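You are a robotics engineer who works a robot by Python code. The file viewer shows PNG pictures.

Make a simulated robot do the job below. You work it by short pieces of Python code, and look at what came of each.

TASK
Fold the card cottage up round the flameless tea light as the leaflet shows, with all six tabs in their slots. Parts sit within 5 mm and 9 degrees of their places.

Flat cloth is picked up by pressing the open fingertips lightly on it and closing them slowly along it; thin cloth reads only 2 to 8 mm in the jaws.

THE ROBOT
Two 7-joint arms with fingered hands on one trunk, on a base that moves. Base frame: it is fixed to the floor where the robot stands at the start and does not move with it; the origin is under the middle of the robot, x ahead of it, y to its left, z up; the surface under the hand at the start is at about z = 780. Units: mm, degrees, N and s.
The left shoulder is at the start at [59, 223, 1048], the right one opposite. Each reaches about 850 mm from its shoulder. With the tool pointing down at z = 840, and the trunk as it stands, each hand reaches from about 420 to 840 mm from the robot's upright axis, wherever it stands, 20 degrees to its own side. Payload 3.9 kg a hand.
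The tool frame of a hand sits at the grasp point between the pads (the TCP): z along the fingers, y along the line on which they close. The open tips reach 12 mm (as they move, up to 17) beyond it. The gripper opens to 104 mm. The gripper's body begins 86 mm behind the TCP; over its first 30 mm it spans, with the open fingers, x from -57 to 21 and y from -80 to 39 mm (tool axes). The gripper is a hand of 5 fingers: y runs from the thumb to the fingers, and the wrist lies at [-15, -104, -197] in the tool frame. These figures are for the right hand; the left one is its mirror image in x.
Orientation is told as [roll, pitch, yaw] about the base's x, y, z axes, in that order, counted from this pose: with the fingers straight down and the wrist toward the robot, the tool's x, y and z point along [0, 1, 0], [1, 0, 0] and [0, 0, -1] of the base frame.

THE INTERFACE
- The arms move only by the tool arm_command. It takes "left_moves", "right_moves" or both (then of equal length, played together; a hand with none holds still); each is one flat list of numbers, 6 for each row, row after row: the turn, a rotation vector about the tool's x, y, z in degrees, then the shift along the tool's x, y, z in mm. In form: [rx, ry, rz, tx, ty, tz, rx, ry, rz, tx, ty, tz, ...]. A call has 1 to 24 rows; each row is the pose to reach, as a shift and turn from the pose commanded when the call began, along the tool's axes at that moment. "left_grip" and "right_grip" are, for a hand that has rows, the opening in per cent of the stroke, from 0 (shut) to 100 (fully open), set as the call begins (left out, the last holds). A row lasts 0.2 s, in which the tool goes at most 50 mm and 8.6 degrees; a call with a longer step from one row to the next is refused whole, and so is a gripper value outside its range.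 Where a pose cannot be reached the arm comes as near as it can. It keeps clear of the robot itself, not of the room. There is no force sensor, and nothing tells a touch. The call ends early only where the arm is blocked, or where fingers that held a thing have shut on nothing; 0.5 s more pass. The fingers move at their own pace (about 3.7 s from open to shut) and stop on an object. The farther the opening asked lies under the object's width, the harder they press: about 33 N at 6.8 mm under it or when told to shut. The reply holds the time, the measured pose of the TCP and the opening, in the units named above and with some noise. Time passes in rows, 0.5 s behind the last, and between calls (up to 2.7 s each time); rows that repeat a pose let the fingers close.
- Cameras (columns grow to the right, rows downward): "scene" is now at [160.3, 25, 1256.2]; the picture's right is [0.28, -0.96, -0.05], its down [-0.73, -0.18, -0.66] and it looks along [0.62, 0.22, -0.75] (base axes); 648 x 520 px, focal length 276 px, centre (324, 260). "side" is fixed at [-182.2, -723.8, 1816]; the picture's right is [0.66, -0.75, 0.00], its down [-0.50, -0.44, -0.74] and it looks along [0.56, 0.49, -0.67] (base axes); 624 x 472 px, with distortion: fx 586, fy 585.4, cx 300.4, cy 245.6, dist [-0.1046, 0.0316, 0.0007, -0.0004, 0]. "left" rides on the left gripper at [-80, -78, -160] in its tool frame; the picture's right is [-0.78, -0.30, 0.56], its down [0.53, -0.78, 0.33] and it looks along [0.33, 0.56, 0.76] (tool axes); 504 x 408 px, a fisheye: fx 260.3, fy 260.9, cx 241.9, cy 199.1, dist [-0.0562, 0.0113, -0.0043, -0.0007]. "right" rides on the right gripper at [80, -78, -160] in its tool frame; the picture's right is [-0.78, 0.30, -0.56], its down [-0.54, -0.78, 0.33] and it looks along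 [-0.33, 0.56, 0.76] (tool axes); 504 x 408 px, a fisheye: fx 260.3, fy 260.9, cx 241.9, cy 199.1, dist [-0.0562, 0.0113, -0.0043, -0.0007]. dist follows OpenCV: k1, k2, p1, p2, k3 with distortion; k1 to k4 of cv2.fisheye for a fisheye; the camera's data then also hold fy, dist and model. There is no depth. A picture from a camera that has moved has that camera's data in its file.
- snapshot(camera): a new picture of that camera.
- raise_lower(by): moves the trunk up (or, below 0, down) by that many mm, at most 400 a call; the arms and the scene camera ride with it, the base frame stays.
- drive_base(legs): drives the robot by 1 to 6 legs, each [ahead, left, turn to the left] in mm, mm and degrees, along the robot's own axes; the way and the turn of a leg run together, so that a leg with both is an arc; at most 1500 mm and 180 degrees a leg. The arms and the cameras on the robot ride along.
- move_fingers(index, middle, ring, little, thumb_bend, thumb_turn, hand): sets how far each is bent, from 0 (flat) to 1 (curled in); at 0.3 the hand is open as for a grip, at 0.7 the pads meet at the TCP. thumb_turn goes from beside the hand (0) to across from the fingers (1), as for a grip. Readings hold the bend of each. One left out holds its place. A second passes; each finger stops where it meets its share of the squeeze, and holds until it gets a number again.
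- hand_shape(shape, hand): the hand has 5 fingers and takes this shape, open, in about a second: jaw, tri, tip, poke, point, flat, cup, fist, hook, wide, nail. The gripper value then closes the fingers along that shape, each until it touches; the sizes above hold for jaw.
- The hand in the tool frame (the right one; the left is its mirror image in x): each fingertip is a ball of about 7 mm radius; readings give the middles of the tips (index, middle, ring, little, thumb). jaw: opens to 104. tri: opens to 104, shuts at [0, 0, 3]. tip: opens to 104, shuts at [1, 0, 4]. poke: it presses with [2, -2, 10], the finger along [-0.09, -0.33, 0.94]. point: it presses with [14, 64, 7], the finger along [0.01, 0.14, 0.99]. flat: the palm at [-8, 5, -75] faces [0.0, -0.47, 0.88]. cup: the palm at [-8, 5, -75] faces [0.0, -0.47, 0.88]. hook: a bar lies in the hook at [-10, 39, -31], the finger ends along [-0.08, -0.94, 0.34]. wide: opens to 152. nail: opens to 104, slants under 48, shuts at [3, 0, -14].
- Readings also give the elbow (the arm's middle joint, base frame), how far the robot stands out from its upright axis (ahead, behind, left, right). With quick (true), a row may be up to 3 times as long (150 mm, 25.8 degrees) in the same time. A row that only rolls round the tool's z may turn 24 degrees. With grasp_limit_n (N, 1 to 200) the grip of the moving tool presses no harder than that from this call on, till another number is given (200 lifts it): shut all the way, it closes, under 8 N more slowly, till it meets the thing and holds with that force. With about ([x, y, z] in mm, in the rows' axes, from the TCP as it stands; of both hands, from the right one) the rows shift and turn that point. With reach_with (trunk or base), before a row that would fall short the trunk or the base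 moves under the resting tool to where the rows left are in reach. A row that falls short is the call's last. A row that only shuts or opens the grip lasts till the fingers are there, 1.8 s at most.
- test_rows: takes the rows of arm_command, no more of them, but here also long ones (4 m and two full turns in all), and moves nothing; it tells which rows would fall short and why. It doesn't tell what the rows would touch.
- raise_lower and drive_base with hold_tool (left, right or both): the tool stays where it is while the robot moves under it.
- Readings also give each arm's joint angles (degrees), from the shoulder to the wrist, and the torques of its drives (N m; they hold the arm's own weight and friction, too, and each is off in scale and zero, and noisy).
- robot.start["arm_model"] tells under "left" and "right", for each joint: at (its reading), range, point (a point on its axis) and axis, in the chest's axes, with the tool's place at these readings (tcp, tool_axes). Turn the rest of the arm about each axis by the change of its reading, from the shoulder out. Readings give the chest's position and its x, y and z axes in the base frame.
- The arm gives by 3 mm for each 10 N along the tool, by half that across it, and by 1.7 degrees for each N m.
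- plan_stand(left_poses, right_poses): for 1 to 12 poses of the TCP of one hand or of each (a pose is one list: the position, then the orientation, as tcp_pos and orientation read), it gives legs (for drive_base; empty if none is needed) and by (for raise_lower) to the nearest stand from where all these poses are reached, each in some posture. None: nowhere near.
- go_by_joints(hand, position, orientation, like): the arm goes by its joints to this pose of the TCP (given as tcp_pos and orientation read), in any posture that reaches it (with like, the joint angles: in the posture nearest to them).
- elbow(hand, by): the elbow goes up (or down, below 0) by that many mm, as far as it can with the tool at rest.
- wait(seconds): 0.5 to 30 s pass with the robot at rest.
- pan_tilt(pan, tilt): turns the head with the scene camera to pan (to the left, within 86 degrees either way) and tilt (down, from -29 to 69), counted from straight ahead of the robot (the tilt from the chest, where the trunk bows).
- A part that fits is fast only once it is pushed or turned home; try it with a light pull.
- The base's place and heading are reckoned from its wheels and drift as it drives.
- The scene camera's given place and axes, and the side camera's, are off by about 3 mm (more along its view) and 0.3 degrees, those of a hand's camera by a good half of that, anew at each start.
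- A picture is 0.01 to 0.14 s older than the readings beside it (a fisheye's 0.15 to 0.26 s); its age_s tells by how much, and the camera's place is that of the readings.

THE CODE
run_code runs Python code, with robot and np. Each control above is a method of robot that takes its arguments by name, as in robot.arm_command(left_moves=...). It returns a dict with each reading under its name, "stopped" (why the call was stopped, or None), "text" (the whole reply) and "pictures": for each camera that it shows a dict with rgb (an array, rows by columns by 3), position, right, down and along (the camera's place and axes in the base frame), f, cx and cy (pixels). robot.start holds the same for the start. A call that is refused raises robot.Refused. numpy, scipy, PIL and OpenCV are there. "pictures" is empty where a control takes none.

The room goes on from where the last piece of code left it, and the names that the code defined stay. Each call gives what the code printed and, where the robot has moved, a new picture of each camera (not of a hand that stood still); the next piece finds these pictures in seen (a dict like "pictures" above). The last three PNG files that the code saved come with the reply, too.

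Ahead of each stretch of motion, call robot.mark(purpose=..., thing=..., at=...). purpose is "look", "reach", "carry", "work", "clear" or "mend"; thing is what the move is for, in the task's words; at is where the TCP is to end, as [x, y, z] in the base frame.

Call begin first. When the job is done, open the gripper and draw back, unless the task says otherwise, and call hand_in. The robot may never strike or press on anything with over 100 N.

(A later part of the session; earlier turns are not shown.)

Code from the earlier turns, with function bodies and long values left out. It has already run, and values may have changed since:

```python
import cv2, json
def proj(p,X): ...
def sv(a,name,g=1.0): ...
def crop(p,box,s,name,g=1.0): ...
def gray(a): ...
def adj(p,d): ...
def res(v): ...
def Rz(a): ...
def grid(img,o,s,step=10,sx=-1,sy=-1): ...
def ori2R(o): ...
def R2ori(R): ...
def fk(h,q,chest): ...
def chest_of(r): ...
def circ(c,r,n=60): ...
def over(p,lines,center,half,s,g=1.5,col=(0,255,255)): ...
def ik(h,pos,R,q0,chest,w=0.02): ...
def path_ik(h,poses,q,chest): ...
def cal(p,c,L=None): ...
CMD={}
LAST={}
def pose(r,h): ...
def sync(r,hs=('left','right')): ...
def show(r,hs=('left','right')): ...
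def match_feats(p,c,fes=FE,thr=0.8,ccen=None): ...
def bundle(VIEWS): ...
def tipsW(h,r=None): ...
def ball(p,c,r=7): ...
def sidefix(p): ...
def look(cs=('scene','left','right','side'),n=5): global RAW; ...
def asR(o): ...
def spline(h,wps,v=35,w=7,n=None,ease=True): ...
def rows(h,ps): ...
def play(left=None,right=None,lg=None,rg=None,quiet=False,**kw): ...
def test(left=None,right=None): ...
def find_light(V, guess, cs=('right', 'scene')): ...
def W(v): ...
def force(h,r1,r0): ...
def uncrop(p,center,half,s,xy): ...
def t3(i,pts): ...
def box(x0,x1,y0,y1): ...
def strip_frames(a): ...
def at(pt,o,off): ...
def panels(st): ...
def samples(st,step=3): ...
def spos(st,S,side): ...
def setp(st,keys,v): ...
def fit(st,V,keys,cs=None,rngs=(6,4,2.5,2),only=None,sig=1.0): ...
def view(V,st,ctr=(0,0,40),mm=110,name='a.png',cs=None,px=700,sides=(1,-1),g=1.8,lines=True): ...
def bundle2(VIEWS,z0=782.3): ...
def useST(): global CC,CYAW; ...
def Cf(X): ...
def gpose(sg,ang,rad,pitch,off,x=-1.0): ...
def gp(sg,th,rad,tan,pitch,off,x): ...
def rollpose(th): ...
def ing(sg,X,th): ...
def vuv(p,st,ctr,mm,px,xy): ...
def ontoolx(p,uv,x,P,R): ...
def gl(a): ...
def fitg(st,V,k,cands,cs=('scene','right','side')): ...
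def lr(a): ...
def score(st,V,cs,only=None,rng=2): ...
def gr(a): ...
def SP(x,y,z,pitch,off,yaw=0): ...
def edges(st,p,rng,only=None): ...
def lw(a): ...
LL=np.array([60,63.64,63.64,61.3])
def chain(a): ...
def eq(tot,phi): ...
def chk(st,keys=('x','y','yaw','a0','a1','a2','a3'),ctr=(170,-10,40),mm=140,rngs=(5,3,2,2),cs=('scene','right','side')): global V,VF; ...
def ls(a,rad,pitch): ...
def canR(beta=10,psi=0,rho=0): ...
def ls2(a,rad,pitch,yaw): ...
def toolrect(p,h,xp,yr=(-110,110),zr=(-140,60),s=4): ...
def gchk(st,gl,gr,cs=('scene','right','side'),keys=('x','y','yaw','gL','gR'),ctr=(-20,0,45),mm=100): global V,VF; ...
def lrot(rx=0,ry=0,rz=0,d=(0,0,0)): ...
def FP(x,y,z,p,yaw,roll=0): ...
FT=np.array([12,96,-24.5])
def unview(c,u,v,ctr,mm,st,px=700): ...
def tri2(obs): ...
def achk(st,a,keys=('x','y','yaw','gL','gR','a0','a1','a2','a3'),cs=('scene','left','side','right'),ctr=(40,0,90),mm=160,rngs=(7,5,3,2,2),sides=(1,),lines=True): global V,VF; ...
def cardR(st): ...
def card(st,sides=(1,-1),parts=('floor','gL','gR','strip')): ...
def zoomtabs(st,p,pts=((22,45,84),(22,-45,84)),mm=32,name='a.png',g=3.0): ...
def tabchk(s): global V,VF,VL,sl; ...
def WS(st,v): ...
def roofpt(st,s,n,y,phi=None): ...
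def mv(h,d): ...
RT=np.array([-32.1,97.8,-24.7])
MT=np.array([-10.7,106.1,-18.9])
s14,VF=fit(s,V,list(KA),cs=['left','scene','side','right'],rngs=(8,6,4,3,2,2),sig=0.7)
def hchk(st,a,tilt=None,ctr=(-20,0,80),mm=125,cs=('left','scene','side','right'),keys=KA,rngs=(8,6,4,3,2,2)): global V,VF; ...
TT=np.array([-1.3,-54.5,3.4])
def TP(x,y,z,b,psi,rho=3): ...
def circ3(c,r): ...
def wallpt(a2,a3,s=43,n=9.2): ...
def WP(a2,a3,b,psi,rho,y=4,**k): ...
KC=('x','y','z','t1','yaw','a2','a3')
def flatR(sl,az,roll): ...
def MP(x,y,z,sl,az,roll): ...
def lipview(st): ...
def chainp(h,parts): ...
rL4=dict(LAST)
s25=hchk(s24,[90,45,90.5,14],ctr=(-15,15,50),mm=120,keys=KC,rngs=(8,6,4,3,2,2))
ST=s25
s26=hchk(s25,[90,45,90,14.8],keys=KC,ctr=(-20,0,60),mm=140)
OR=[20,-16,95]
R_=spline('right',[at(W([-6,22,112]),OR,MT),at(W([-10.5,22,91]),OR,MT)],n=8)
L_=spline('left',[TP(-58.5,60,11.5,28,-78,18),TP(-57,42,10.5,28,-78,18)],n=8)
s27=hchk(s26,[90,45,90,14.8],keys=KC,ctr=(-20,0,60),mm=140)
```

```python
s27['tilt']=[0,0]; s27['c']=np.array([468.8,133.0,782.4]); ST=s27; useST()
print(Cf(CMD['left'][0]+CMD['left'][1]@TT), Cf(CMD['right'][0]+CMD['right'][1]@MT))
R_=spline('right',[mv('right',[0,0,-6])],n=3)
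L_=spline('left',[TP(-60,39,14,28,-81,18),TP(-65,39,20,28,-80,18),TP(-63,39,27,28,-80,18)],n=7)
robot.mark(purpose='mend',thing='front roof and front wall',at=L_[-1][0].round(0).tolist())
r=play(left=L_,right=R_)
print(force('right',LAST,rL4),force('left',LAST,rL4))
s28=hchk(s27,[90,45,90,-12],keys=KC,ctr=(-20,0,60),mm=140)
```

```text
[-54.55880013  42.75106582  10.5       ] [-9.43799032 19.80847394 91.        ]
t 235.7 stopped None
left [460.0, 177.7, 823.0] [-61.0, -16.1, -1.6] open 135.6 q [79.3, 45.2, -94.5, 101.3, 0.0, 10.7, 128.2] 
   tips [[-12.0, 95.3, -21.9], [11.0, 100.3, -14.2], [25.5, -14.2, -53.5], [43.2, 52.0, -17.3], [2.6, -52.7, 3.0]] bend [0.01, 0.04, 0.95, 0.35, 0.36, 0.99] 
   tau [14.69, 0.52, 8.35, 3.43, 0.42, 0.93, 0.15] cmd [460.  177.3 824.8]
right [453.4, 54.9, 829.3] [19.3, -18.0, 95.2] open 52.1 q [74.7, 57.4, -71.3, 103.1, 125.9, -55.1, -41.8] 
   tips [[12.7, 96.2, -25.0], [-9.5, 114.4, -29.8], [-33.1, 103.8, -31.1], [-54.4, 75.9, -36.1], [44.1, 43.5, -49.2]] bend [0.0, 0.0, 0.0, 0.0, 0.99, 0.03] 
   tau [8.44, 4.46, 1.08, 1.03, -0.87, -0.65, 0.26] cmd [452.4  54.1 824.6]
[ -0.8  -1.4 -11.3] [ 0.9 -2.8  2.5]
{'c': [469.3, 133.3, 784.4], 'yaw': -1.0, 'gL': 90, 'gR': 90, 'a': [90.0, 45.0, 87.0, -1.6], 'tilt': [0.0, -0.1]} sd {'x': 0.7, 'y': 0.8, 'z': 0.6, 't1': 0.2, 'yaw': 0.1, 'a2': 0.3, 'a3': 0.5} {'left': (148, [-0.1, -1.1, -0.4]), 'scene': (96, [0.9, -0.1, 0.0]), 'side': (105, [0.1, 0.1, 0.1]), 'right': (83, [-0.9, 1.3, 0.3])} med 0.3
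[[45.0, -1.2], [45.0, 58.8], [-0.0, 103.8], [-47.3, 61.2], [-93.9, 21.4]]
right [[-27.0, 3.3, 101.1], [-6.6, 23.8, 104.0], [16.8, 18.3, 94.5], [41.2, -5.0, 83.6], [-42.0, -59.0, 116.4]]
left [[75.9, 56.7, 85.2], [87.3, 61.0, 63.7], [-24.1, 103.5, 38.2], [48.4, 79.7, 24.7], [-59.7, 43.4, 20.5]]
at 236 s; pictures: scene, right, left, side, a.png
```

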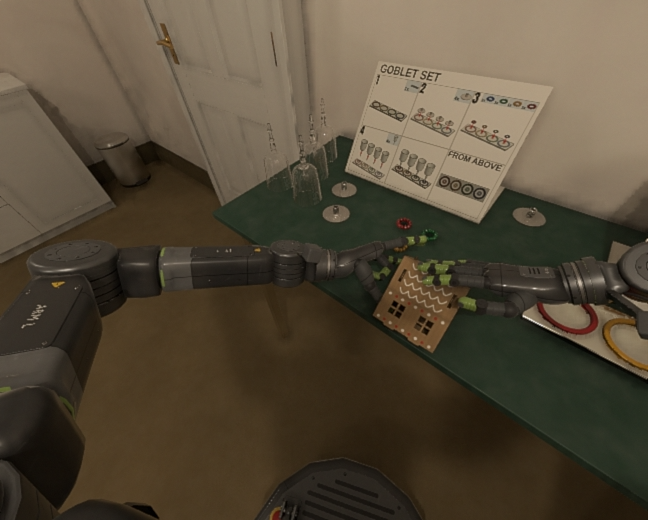

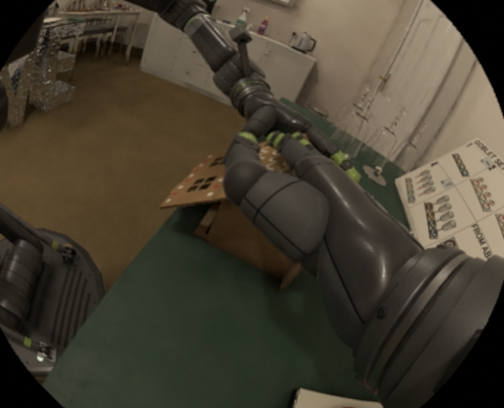

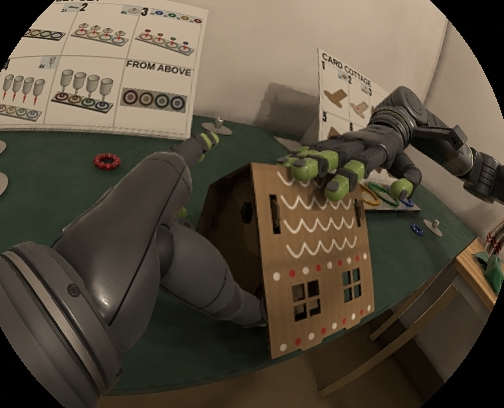

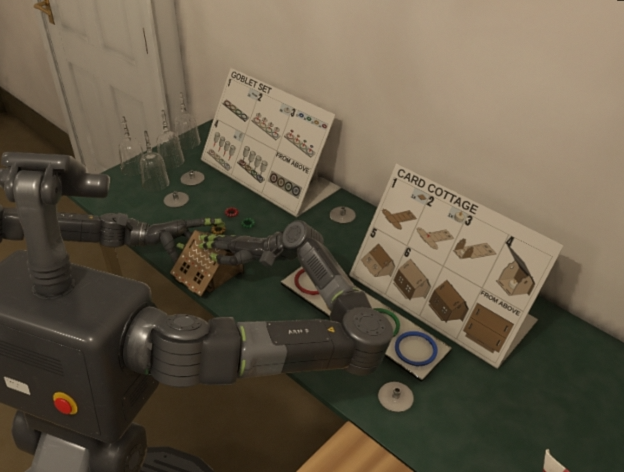

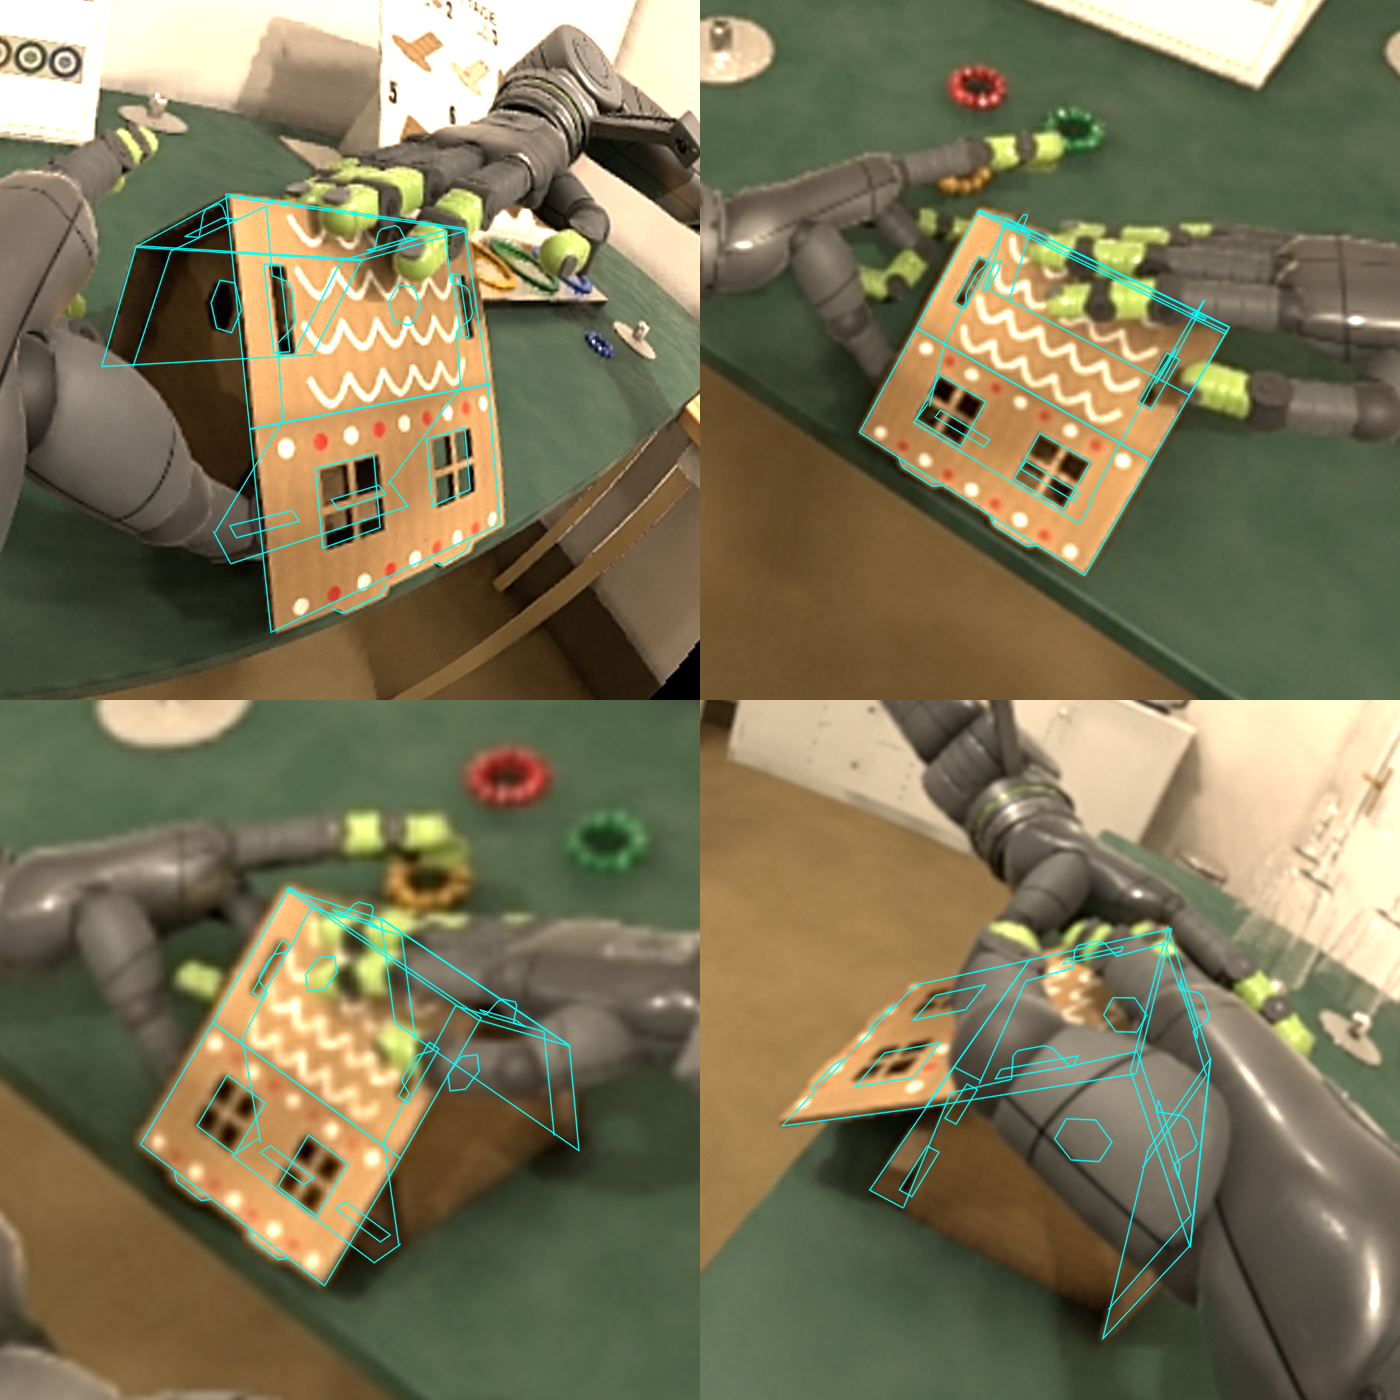

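```python
L_=spline('left',[TP(-64.5,39,31.5,28,-80,18)],n=3)
robot.mark(purpose='mend',thing='front roof and front wall',at=L_[-1][0].round(0).tolist())
r=play(left=L_)
print(force('right',LAST,rL4),force('left',LAST,rL4))
s29=hchk(s28,[90,45,84,-1],keys=KC,ctr=(-20,0,60),mm=140)
```

```text
t 237.0 stopped None
left [457.9, 176.9, 829.5] [-60.6, -16.1, -1.4] open 136.0 q [80.3, 45.7, -95.1, 102.5, 0.1, 9.7, 128.7] 
   tips [[-12.0, 95.3, -21.9], [11.0, 100.3, -14.2], [25.5, -14.2, -53.5], [43.2, 52.0, -17.3], [2.5, -53.5, 3.0]] bend [0.01, 0.04, 0.95, 0.35, 0.36, 0.99] 
   tau [14.47, 0.95, 8.31, 3.71, 0.34, 0.88, 0.21] cmd [458.5 177.3 829.3]
[ -1.5  -0.3 -11.8] [ 0.4 -2.4  2.3]
{'c': [469.4, 133.6, 784.4], 'yaw': -0.3, 'gL': 90, 'gR': 90, 'a': [90.0, 45.0, 84.7, -1.3], 'tilt': [0.0, 0.1]} sd {'x': 0.7, 'y': 0.6, 'z': 0.6, 't1': 0.2, 'yaw': 0.1, 'a2': 0.3, 'a3': 0.5} {'left': (125, [-0.2, -0.6, -0.5]), 'scene': (96, [1.0, -0.1, 0.0]), 'side': (107, [0.2, 0.2, 0.0]), 'right': (83, [-0.8, 0.5, 0.4])} med 0.34
[[45.0, -1.2], [45.0, 58.8], [-0.0, 103.8], [-49.0, 63.1], [-97.0, 25.1]]
right [[-26.6, 3.9, 102.2], [-7.3, 24.6, 105.6], [17.5, 17.6, 95.1], [41.5, -5.4, 84.8], [-40.9, -59.0, 116.8]]
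left [[74.1, 54.8, 91.9], [85.6, 59.2, 70.5], [-25.4, 102.6, 45.0], [46.9, 78.4, 31.5], [-62.2, 42.8, 26.7]]
at 237 s; pictures: scene, left, side, a.png
```

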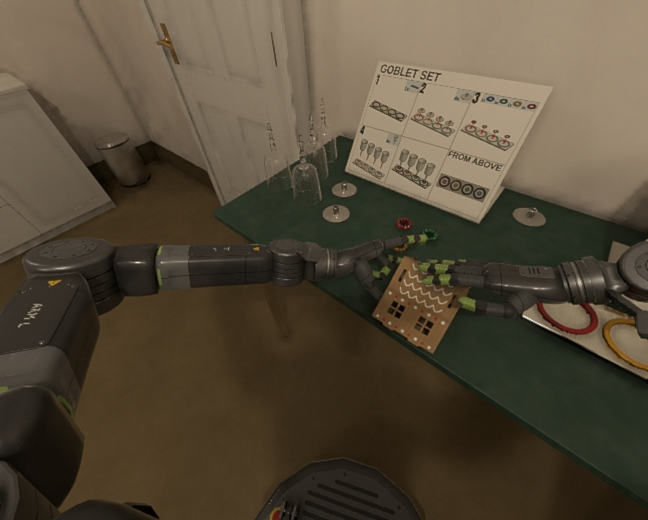

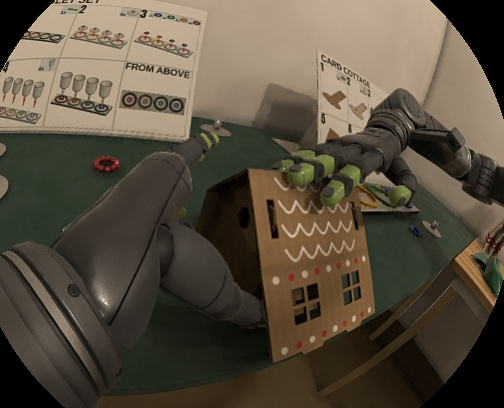

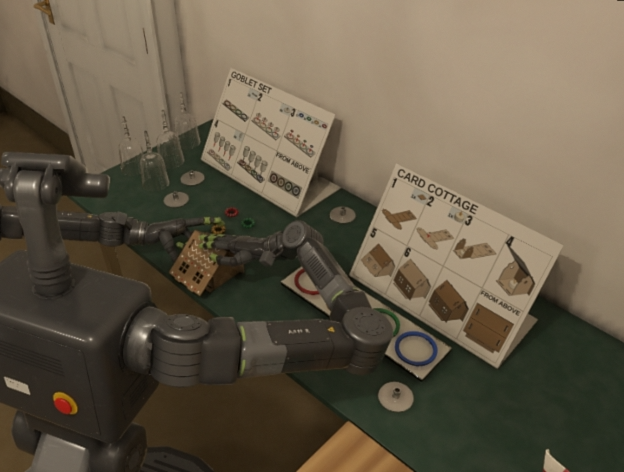

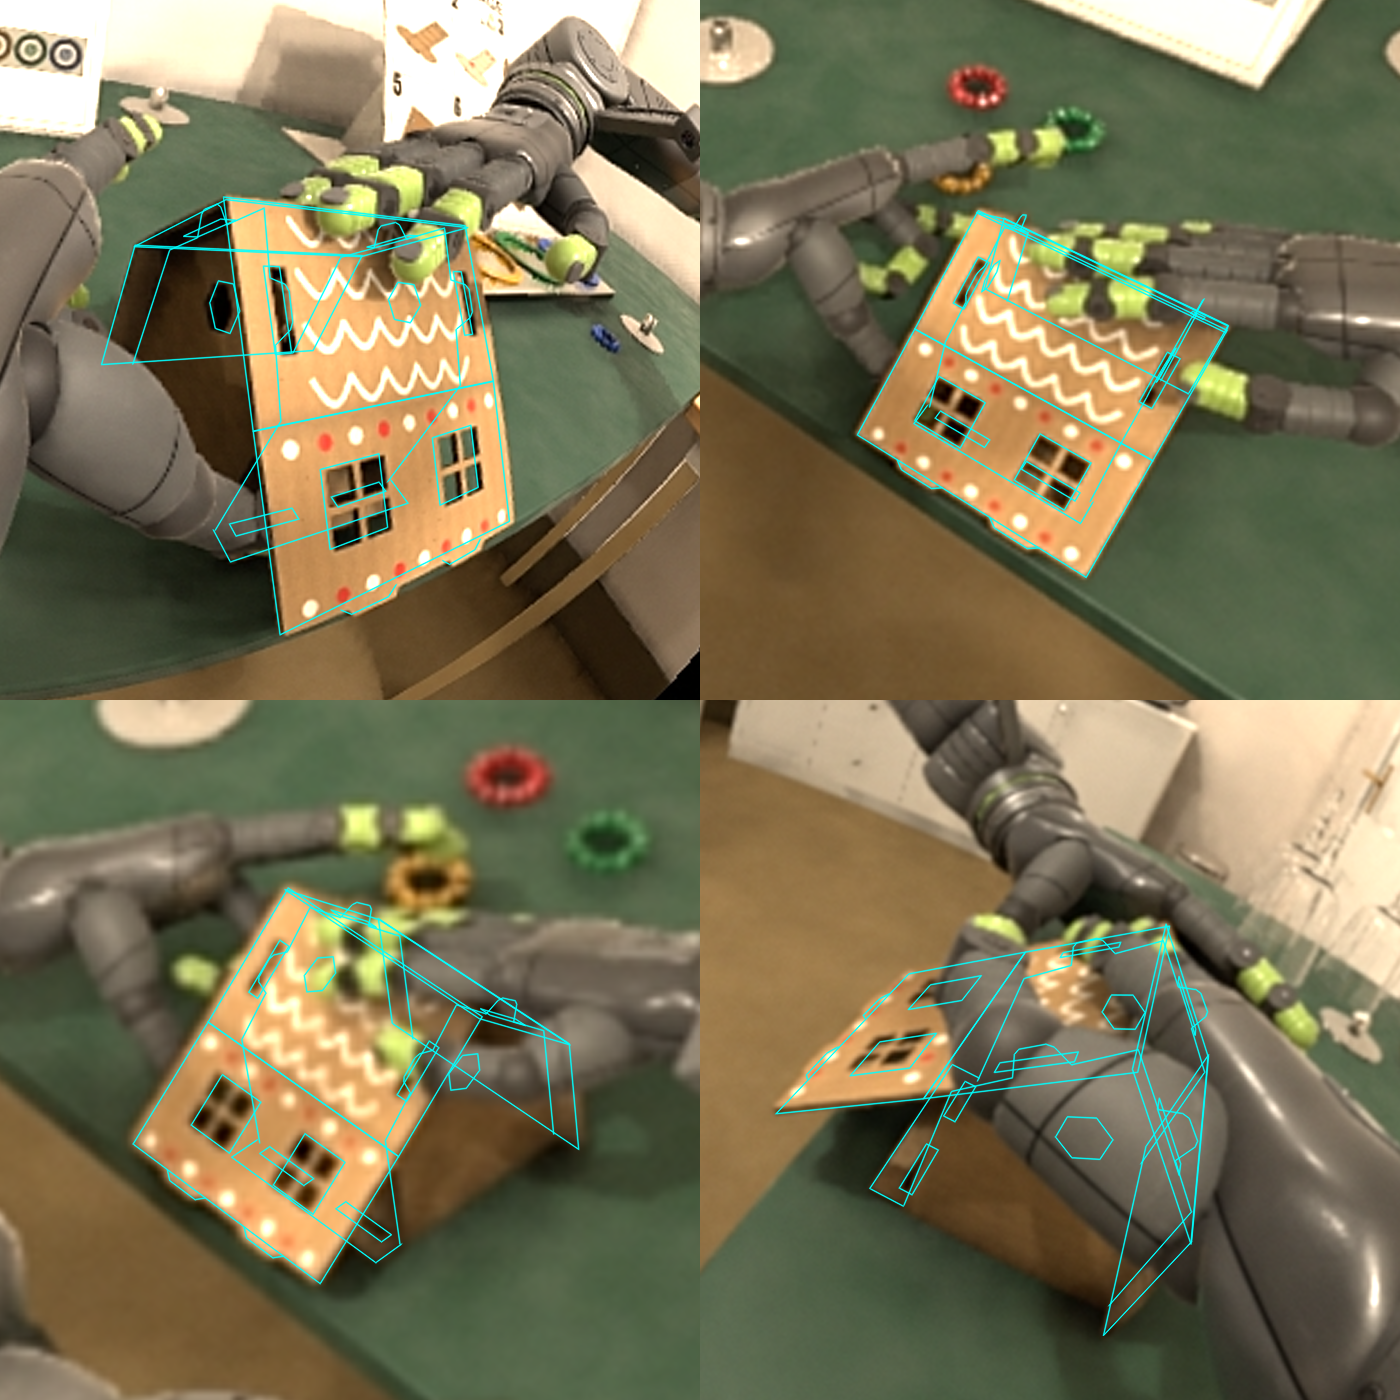

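```python
VFk=dict(VF)
V2=look(n=16)
def circS(st,c,r): t=np.linspace(0,2*np.pi,60); return np.array([WS(st,[c[0]+r*np.cos(a),c[1]+r*np.sin(a),c[2]]) for a in t])
ims=[]
for c in ('left','scene','side','right'):
    p=dict(VFk[c]); p['rgb']=V2[c]['rgb']; print(c,((p['position']-s29['c'])@cardR(s29)).round(0))
    X=WS(s29,(0,0,15)); hh=int(np.abs(proj(p,ball(p,X,70))-proj(p,X)).max())
    ims.append(cv2.resize(over(p,[circS(s29,(0,0,0),19),circS(s29,(0,0,18),19),circS(s29,(0,0,36),2)],X,hh,350/hh,5),(700,700)))
sv(np.vstack([np.hstack(ims[:2]),np.hstack(ims[2:])]),'b.png')
```

```text
left [-123.  143.  164.]
scene [-334.  -54.  473.]
side [-642. -862. 1031.]
right [ -25. -210.  193.]
at 237 s; pictures: b.png
```

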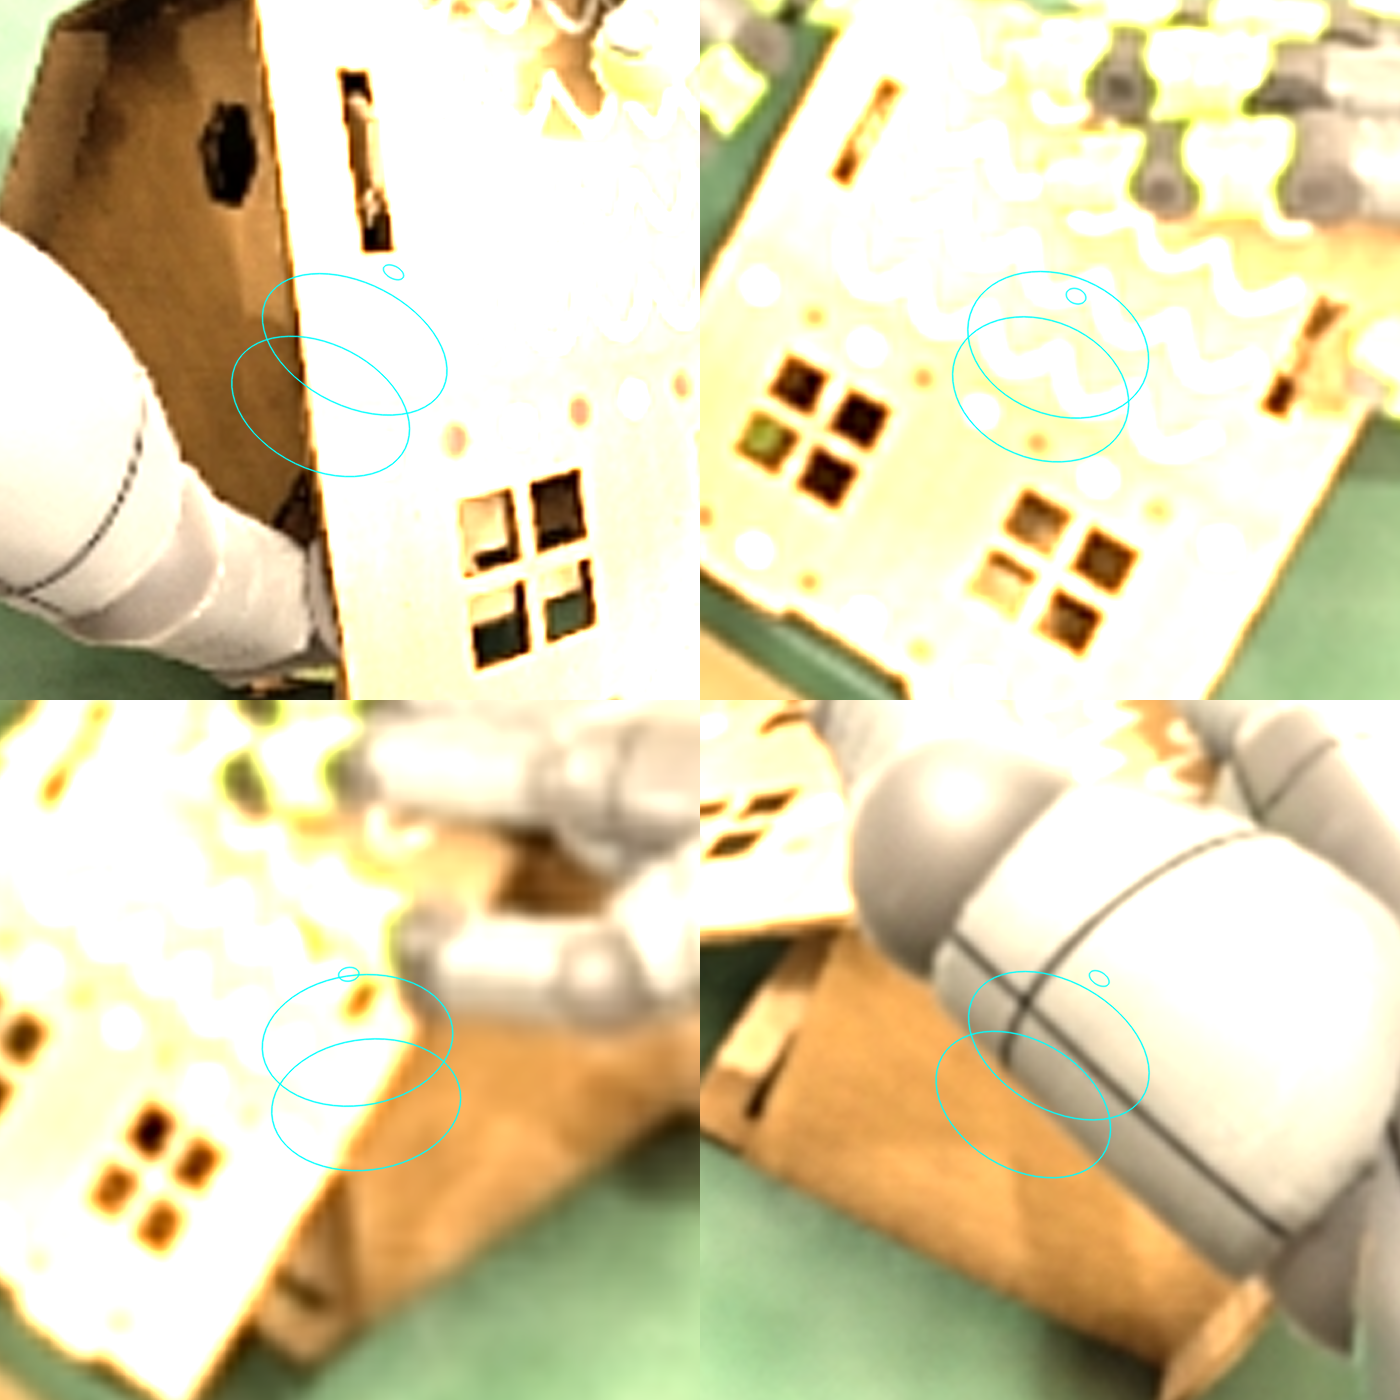

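```python
s29['tilt']=[0,0]; s29['c']=np.array([469.2,133.3,782.4]); ST=s29; useST()
print(Cf(CMD['left'][0]+CMD['left'][1]@TT))
L_=spline('left',[TP(-58,44,19,28,-82,18)],n=4)
robot.mark(purpose='mend',thing='front roof and front wall',at=L_[-1][0].round(0).tolist())
r=play(left=L_)
print(force('right',LAST,rL4),force('left',LAST,rL4))
s30=hchk(s29,[90,45,86,12],keys=KC,ctr=(-20,0,60),mm=140)
```

```text
[-63.28500294  41.24899562  31.5       ]
t 238.3 stopped None
left [463.7, 180.2, 817.6] [-60.5, -15.8, -1.2] open 135.8 q [78.8, 44.6, -94.7, 99.9, 0.1, 11.0, 127.8] 
   tips [[-12.0, 95.3, -21.9], [11.0, 100.3, -14.2], [25.5, -14.2, -53.5], [43.2, 52.0, -17.3], [0.2, -54.0, 2.8]] bend [0.01, 0.04, 0.95, 0.35, 0.36, 0.97] 
   tau [13.73, 1.68, 7.34, 2.76, 0.13, 0.4, -0.09] cmd [463.8 180.3 816.8]
[ -1.3  -1.1 -12.3] [ 1.2 -1.4 -0.4]
{'c': [469.5, 133.7, 783.9], 'yaw': -0.4, 'gL': 90, 'gR': 90, 'a': [90.0, 45.0, 84.4, 5.6], 'tilt': [0.0, 0.3]} sd {'x': 0.7, 'y': 0.7, 'z': 0.6, 't1': 0.2, 'yaw': 0.1, 'a2': 0.3, 'a3': 0.5} {'left': (150, [-0.3, -1.8, 0.0]), 'scene': (94, [1.2, 0.0, -0.1]), 'side': (105, [0.2, 0.2, 0.0]), 'right': (57, [-0.8, 0.6, 0.0])} med 0.28
[[45.0, -1.2], [45.0, 58.8], [-0.0, 103.8], [-49.2, 63.4], [-92.6, 20.1]]
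right [[-27.3, 3.5, 102.7], [-8.0, 24.3, 106.2], [16.8, 17.4, 95.8], [40.9, -5.5, 85.4], [-41.6, -59.8, 118.9]]
left [[79.6, 58.4, 80.4], [91.1, 62.8, 58.9], [-20.2, 105.8, 33.7], [52.3, 81.9, 20.1], [-57.7, 44.8, 17.2]]
at 238 s; pictures: scene, left, side, a.png
```

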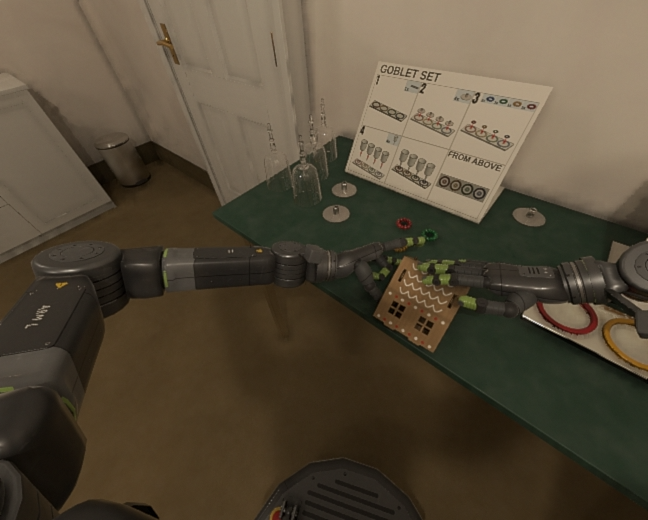

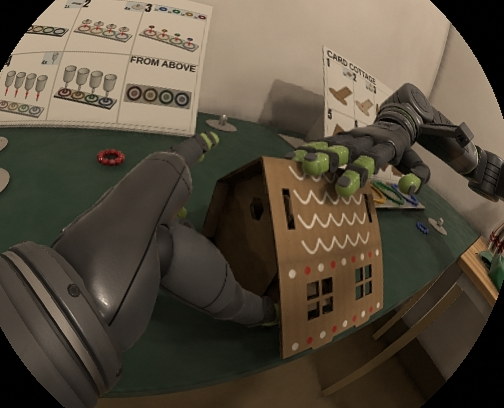

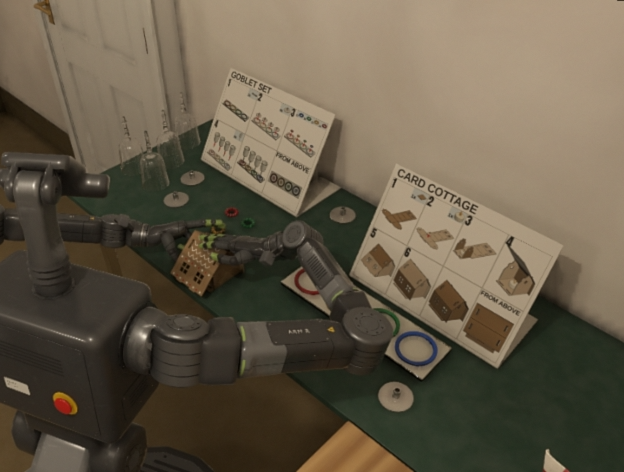

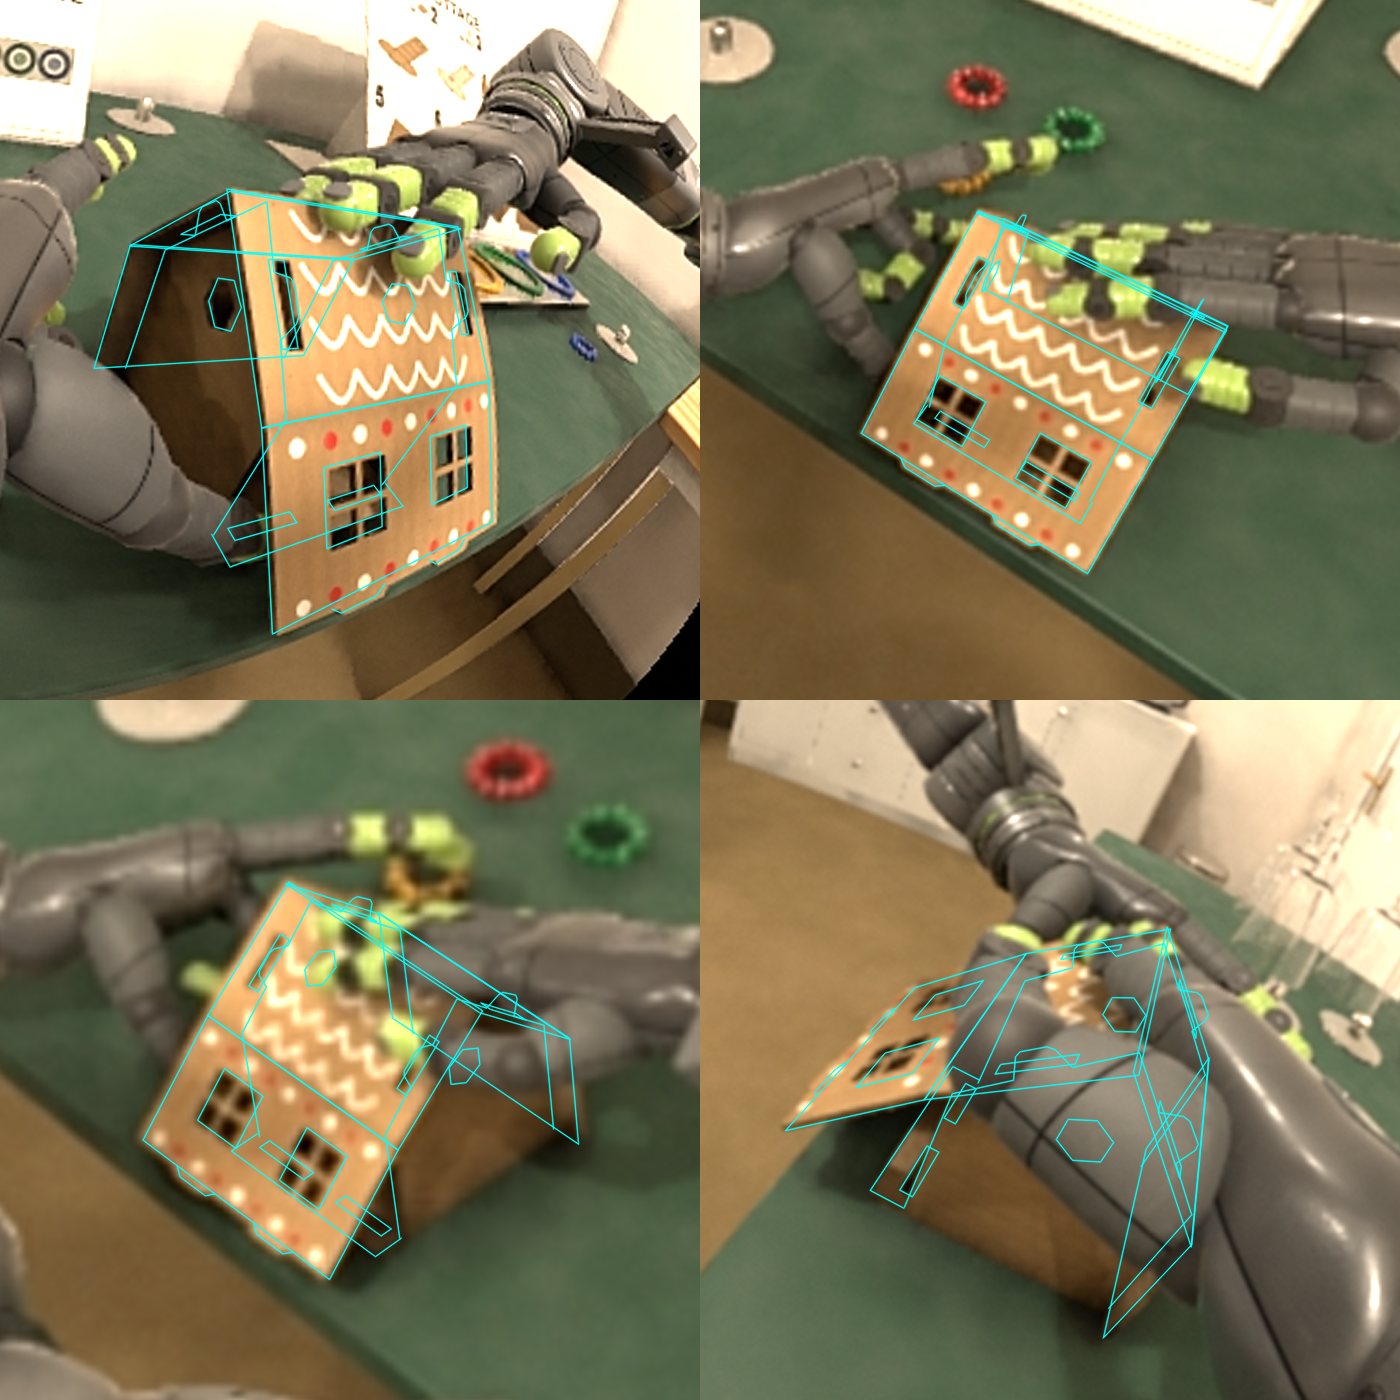

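```python
s30['tilt']=[0,0]; s30['c']=np.array([469.3,133.4,782.4]); ST=s30; useST()
A2=84.4
for a3,s,n in ((5.6,52,14),(8,52,8),(20,47,6.5),(32,42,5),(44,38,3.5),(55.5,34,2)): print(a3,wallpt(A2,a3,s,n).round(1))
LA=[TP(-59,62,19.5,28,-80,18),TP(-66,78,22,28,-76,18),TP(-88,76,38,30,-70,17),TP(-97,48,42,31,-65,16),WP(A2,5.6,32,-60,15,y=8,s=52,n=15),WP(A2,7,32,-60,15,y=4,s=52,n=8)]
LB=[WP(A2,20,32,-57,17,s=47,n=6.5),WP(A2,32,32,-54,18,s=42,n=5),WP(A2,44,32,-51,19,s=38,n=3.5),WP(A2,55.5,32,-48,20,s=34,n=2)]
L_=chainp('left',[(LA,dict(n=12)),(LB,dict(n=10))])
test(left=L_)
tl=np.array(LAST['left_fingertips'])
for p,R in L_[::2]+[L_[-1]]: print(np.round([Cf(p+R@t) for t in tl]).tolist(), 'cam',Cf(p+R@[-80,-78,-160]).round(), 'thumbbase',Cf(p+R@[-5,-35,-80]).round())
```

```text
5.6 [-95.8  36.5]
8 [-90.3  30.5]
20 [-78.7  26.3]
32 [-67.3  25.2]
44 [-57.   26.1]
55.5 [-48.3  29.4]
every row is in reach
left fingertips at the last pose, as now bent (base frame): [[530.0, 220.0, 878.0], [538.0, 232.0, 857.0], [420.0, 209.0, 834.0], [494.0, 229.0, 819.0], [421.0, 139.0, 812.0]]
[[80.0, 67.0, 81.0], [91.0, 71.0, 59.0], [-21.0, 113.0, 34.0], [52.0, 90.0, 20.0], [-58.0, 51.0, 18.0]] cam [-121.  154.  155.] thumbbase [-51. 121.  67.]
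[[78.0, 89.0, 82.0], [89.0, 94.0, 60.0], [-25.0, 131.0, 35.0], [49.0, 111.0, 21.0], [-59.0, 68.0, 19.0]] cam [-127.  169.  156.] thumbbase [-56. 138.  67.]
[[60.0, 114.0, 90.0], [70.0, 120.0, 68.0], [-47.0, 145.0, 44.0], [28.0, 133.0, 30.0], [-75.0, 79.0, 28.0]] cam [-151.  171.  167.] thumbbase [-78. 149.  77.]
[[36.0, 112.0, 99.0], [45.0, 120.0, 77.0], [-75.0, 131.0, 58.0], [1.0, 129.0, 41.0], [-95.0, 63.0, 40.0]] cam [-178.  141.  184.] thumbbase [-105.  130.   91.]
[[30.0, 87.0, 96.0], [37.0, 96.0, 75.0], [-83.0, 95.0, 58.0], [-8.0, 101.0, 39.0], [-97.0, 25.0, 40.0]] cam [-184.   93.  186.] thumbbase [-113.   90.   92.]
[[29.0, 74.0, 91.0], [36.0, 83.0, 69.0], [-84.0, 78.0, 53.0], [-10.0, 86.0, 34.0], [-96.0, 8.0, 35.0]] cam [-184.   73.  182.] thumbbase [-113.   73.   88.]
[[36.0, 72.0, 86.0], [43.0, 81.0, 64.0], [-77.0, 76.0, 47.0], [-2.0, 84.0, 29.0], [-88.0, 5.0, 29.0]] cam [-178.   69.  175.] thumbbase [-107.   70.   81.]
[[42.0, 74.0, 85.0], [49.0, 84.0, 64.0], [-71.0, 76.0, 45.0], [4.0, 86.0, 28.0], [-80.0, 5.0, 26.0]] cam [-173.   66.  171.] thumbbase [-101.   69.   78.]
[[50.0, 79.0, 86.0], [57.0, 89.0, 65.0], [-62.0, 76.0, 44.0], [13.0, 90.0, 28.0], [-67.0, 6.0, 24.0]] cam [-165.   60.  169.] thumbbase [-92.  67.  77.]
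[[57.0, 84.0, 90.0], [64.0, 95.0, 69.0], [-54.0, 76.0, 46.0], [20.0, 94.0, 31.0], [-56.0, 6.0, 26.0]] cam [-159.   53.  169.] thumbbase [-84.  66.  79.]
[[60.0, 87.0, 93.0], [67.0, 98.0, 72.0], [-51.0, 76.0, 49.0], [23.0, 96.0, 34.0], [-50.0, 6.0, 28.0]] cam [-155.   49.  171.] thumbbase [-80.  64.  81.]
[[61.0, 88.0, 95.0], [68.0, 99.0, 74.0], [-50.0, 76.0, 50.0], [24.0, 96.0, 36.0], [-48.0, 6.0, 29.0]] cam [-154.   48.  172.] thumbbase [-79.  64.  82.]
at 238 s; pictures: scene, side
```

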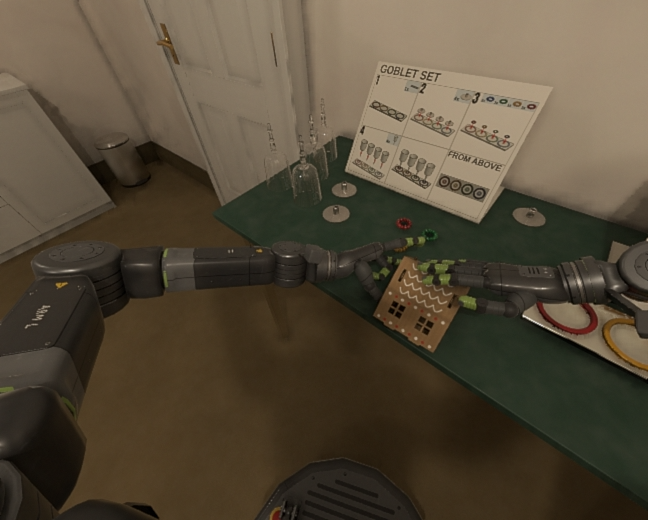

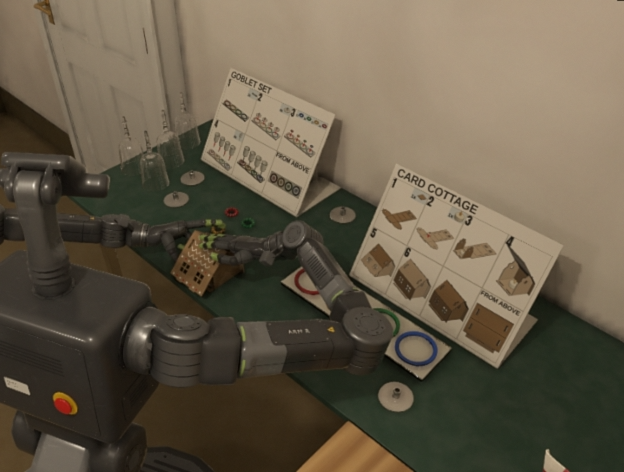

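```python
LA=[TP(-59,62,19.5,28,-80,18),TP(-66,78,22,28,-76,18),TP(-88,76,38,30,-70,17),TP(-97,48,42,31,-65,16),WP(A2,5.6,32,-60,15,y=12,s=52,n=15),WP(A2,7,32,-59,15,y=7,s=52,n=8)]
L_=spline('left',LA,n=13)
R_=spline('right',[mv('right',[0,0,-3])],n=3)
robot.mark(purpose='reach',thing='front wall',at=L_[-1][0].round(0).tolist())
r=play(left=L_,right=R_)
print(force('right',LAST,rL4),force('left',LAST,rL4)); rL5=dict(LAST)
s31=hchk(s30,[90,45,84.4,8],keys=KC,ctr=(-30,0,50),mm=140)
```

```text
t 241.3 stopped None
left [424.2, 165.4, 827.9] [-57.0, -12.7, 22.5] open 135.8 q [68.0, 48.5, -86.6, 126.9, -5.1, -36.1, 131.2] 
   tips [[-12.0, 95.3, -21.9], [11.0, 100.3, -14.2], [25.5, -14.2, -53.5], [43.2, 52.0, -17.3], [-1.0, -54.0, 3.4]] bend [0.01, 0.04, 0.95, 0.35, 0.36, 0.97] 
   tau [10.03, 2.41, 6.49, 3.61, -0.8, 0.48, -0.09] cmd [426.1 164.6 826.4]
right [453.6, 56.0, 828.4] [19.4, -18.1, 95.3] open 51.0 q [74.5, 57.3, -71.2, 102.9, 125.9, -55.0, -42.1] 
   tips [[12.7, 96.2, -25.0], [-7.1, 115.3, -31.1], [-32.8, 102.8, -32.0], [-54.4, 75.9, -36.1], [39.2, 41.5, -51.1]] bend [0.0, 0.0, 0.0, 0.0, 0.98, 0.03] 
   tau [6.46, 4.47, 0.15, 0.64, -1.08, -0.89, 0.35] cmd [452.4  54.1 821.6]
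[ -1.5  -1.3 -14.1] [-2.9  1.1  0.9]
{'c': [470.2, 133.6, 783.5], 'yaw': -0.3, 'gL': 90, 'gR': 90, 'a': [90.0, 45.0, 84.5, 5.1], 'tilt': [0.0, -0.3]} sd {'x': 0.6, 'y': 0.8, 'z': 0.8, 't1': 0.3, 'yaw': 0.1, 'a2': 0.4, 'a3': 0.7} {'left': (87, [-0.5, -1.4, 1.4]), 'scene': (81, [0.9, -0.1, -0.2]), 'side': (79, [0.1, 0.1, -0.1]), 'right': (72, [-0.3, 1.3, -0.4])} med 0.24
[[45.0, -1.2], [45.0, 58.8], [-0.0, 103.8], [-49.1, 63.3], [-92.7, 20.2]]
right [[-27.5, 4.3, 101.3], [-8.7, 24.7, 106.4], [16.6, 17.6, 95.1], [40.6, -4.7, 83.5], [-37.6, -59.4, 116.1]]
left [[30.8, 76.6, 86.6], [37.6, 86.1, 64.8], [-83.1, 79.6, 49.2], [-8.6, 88.5, 29.7], [-93.1, 8.0, 31.9]]
at 241 s; pictures: scene, left, side, a.png
```

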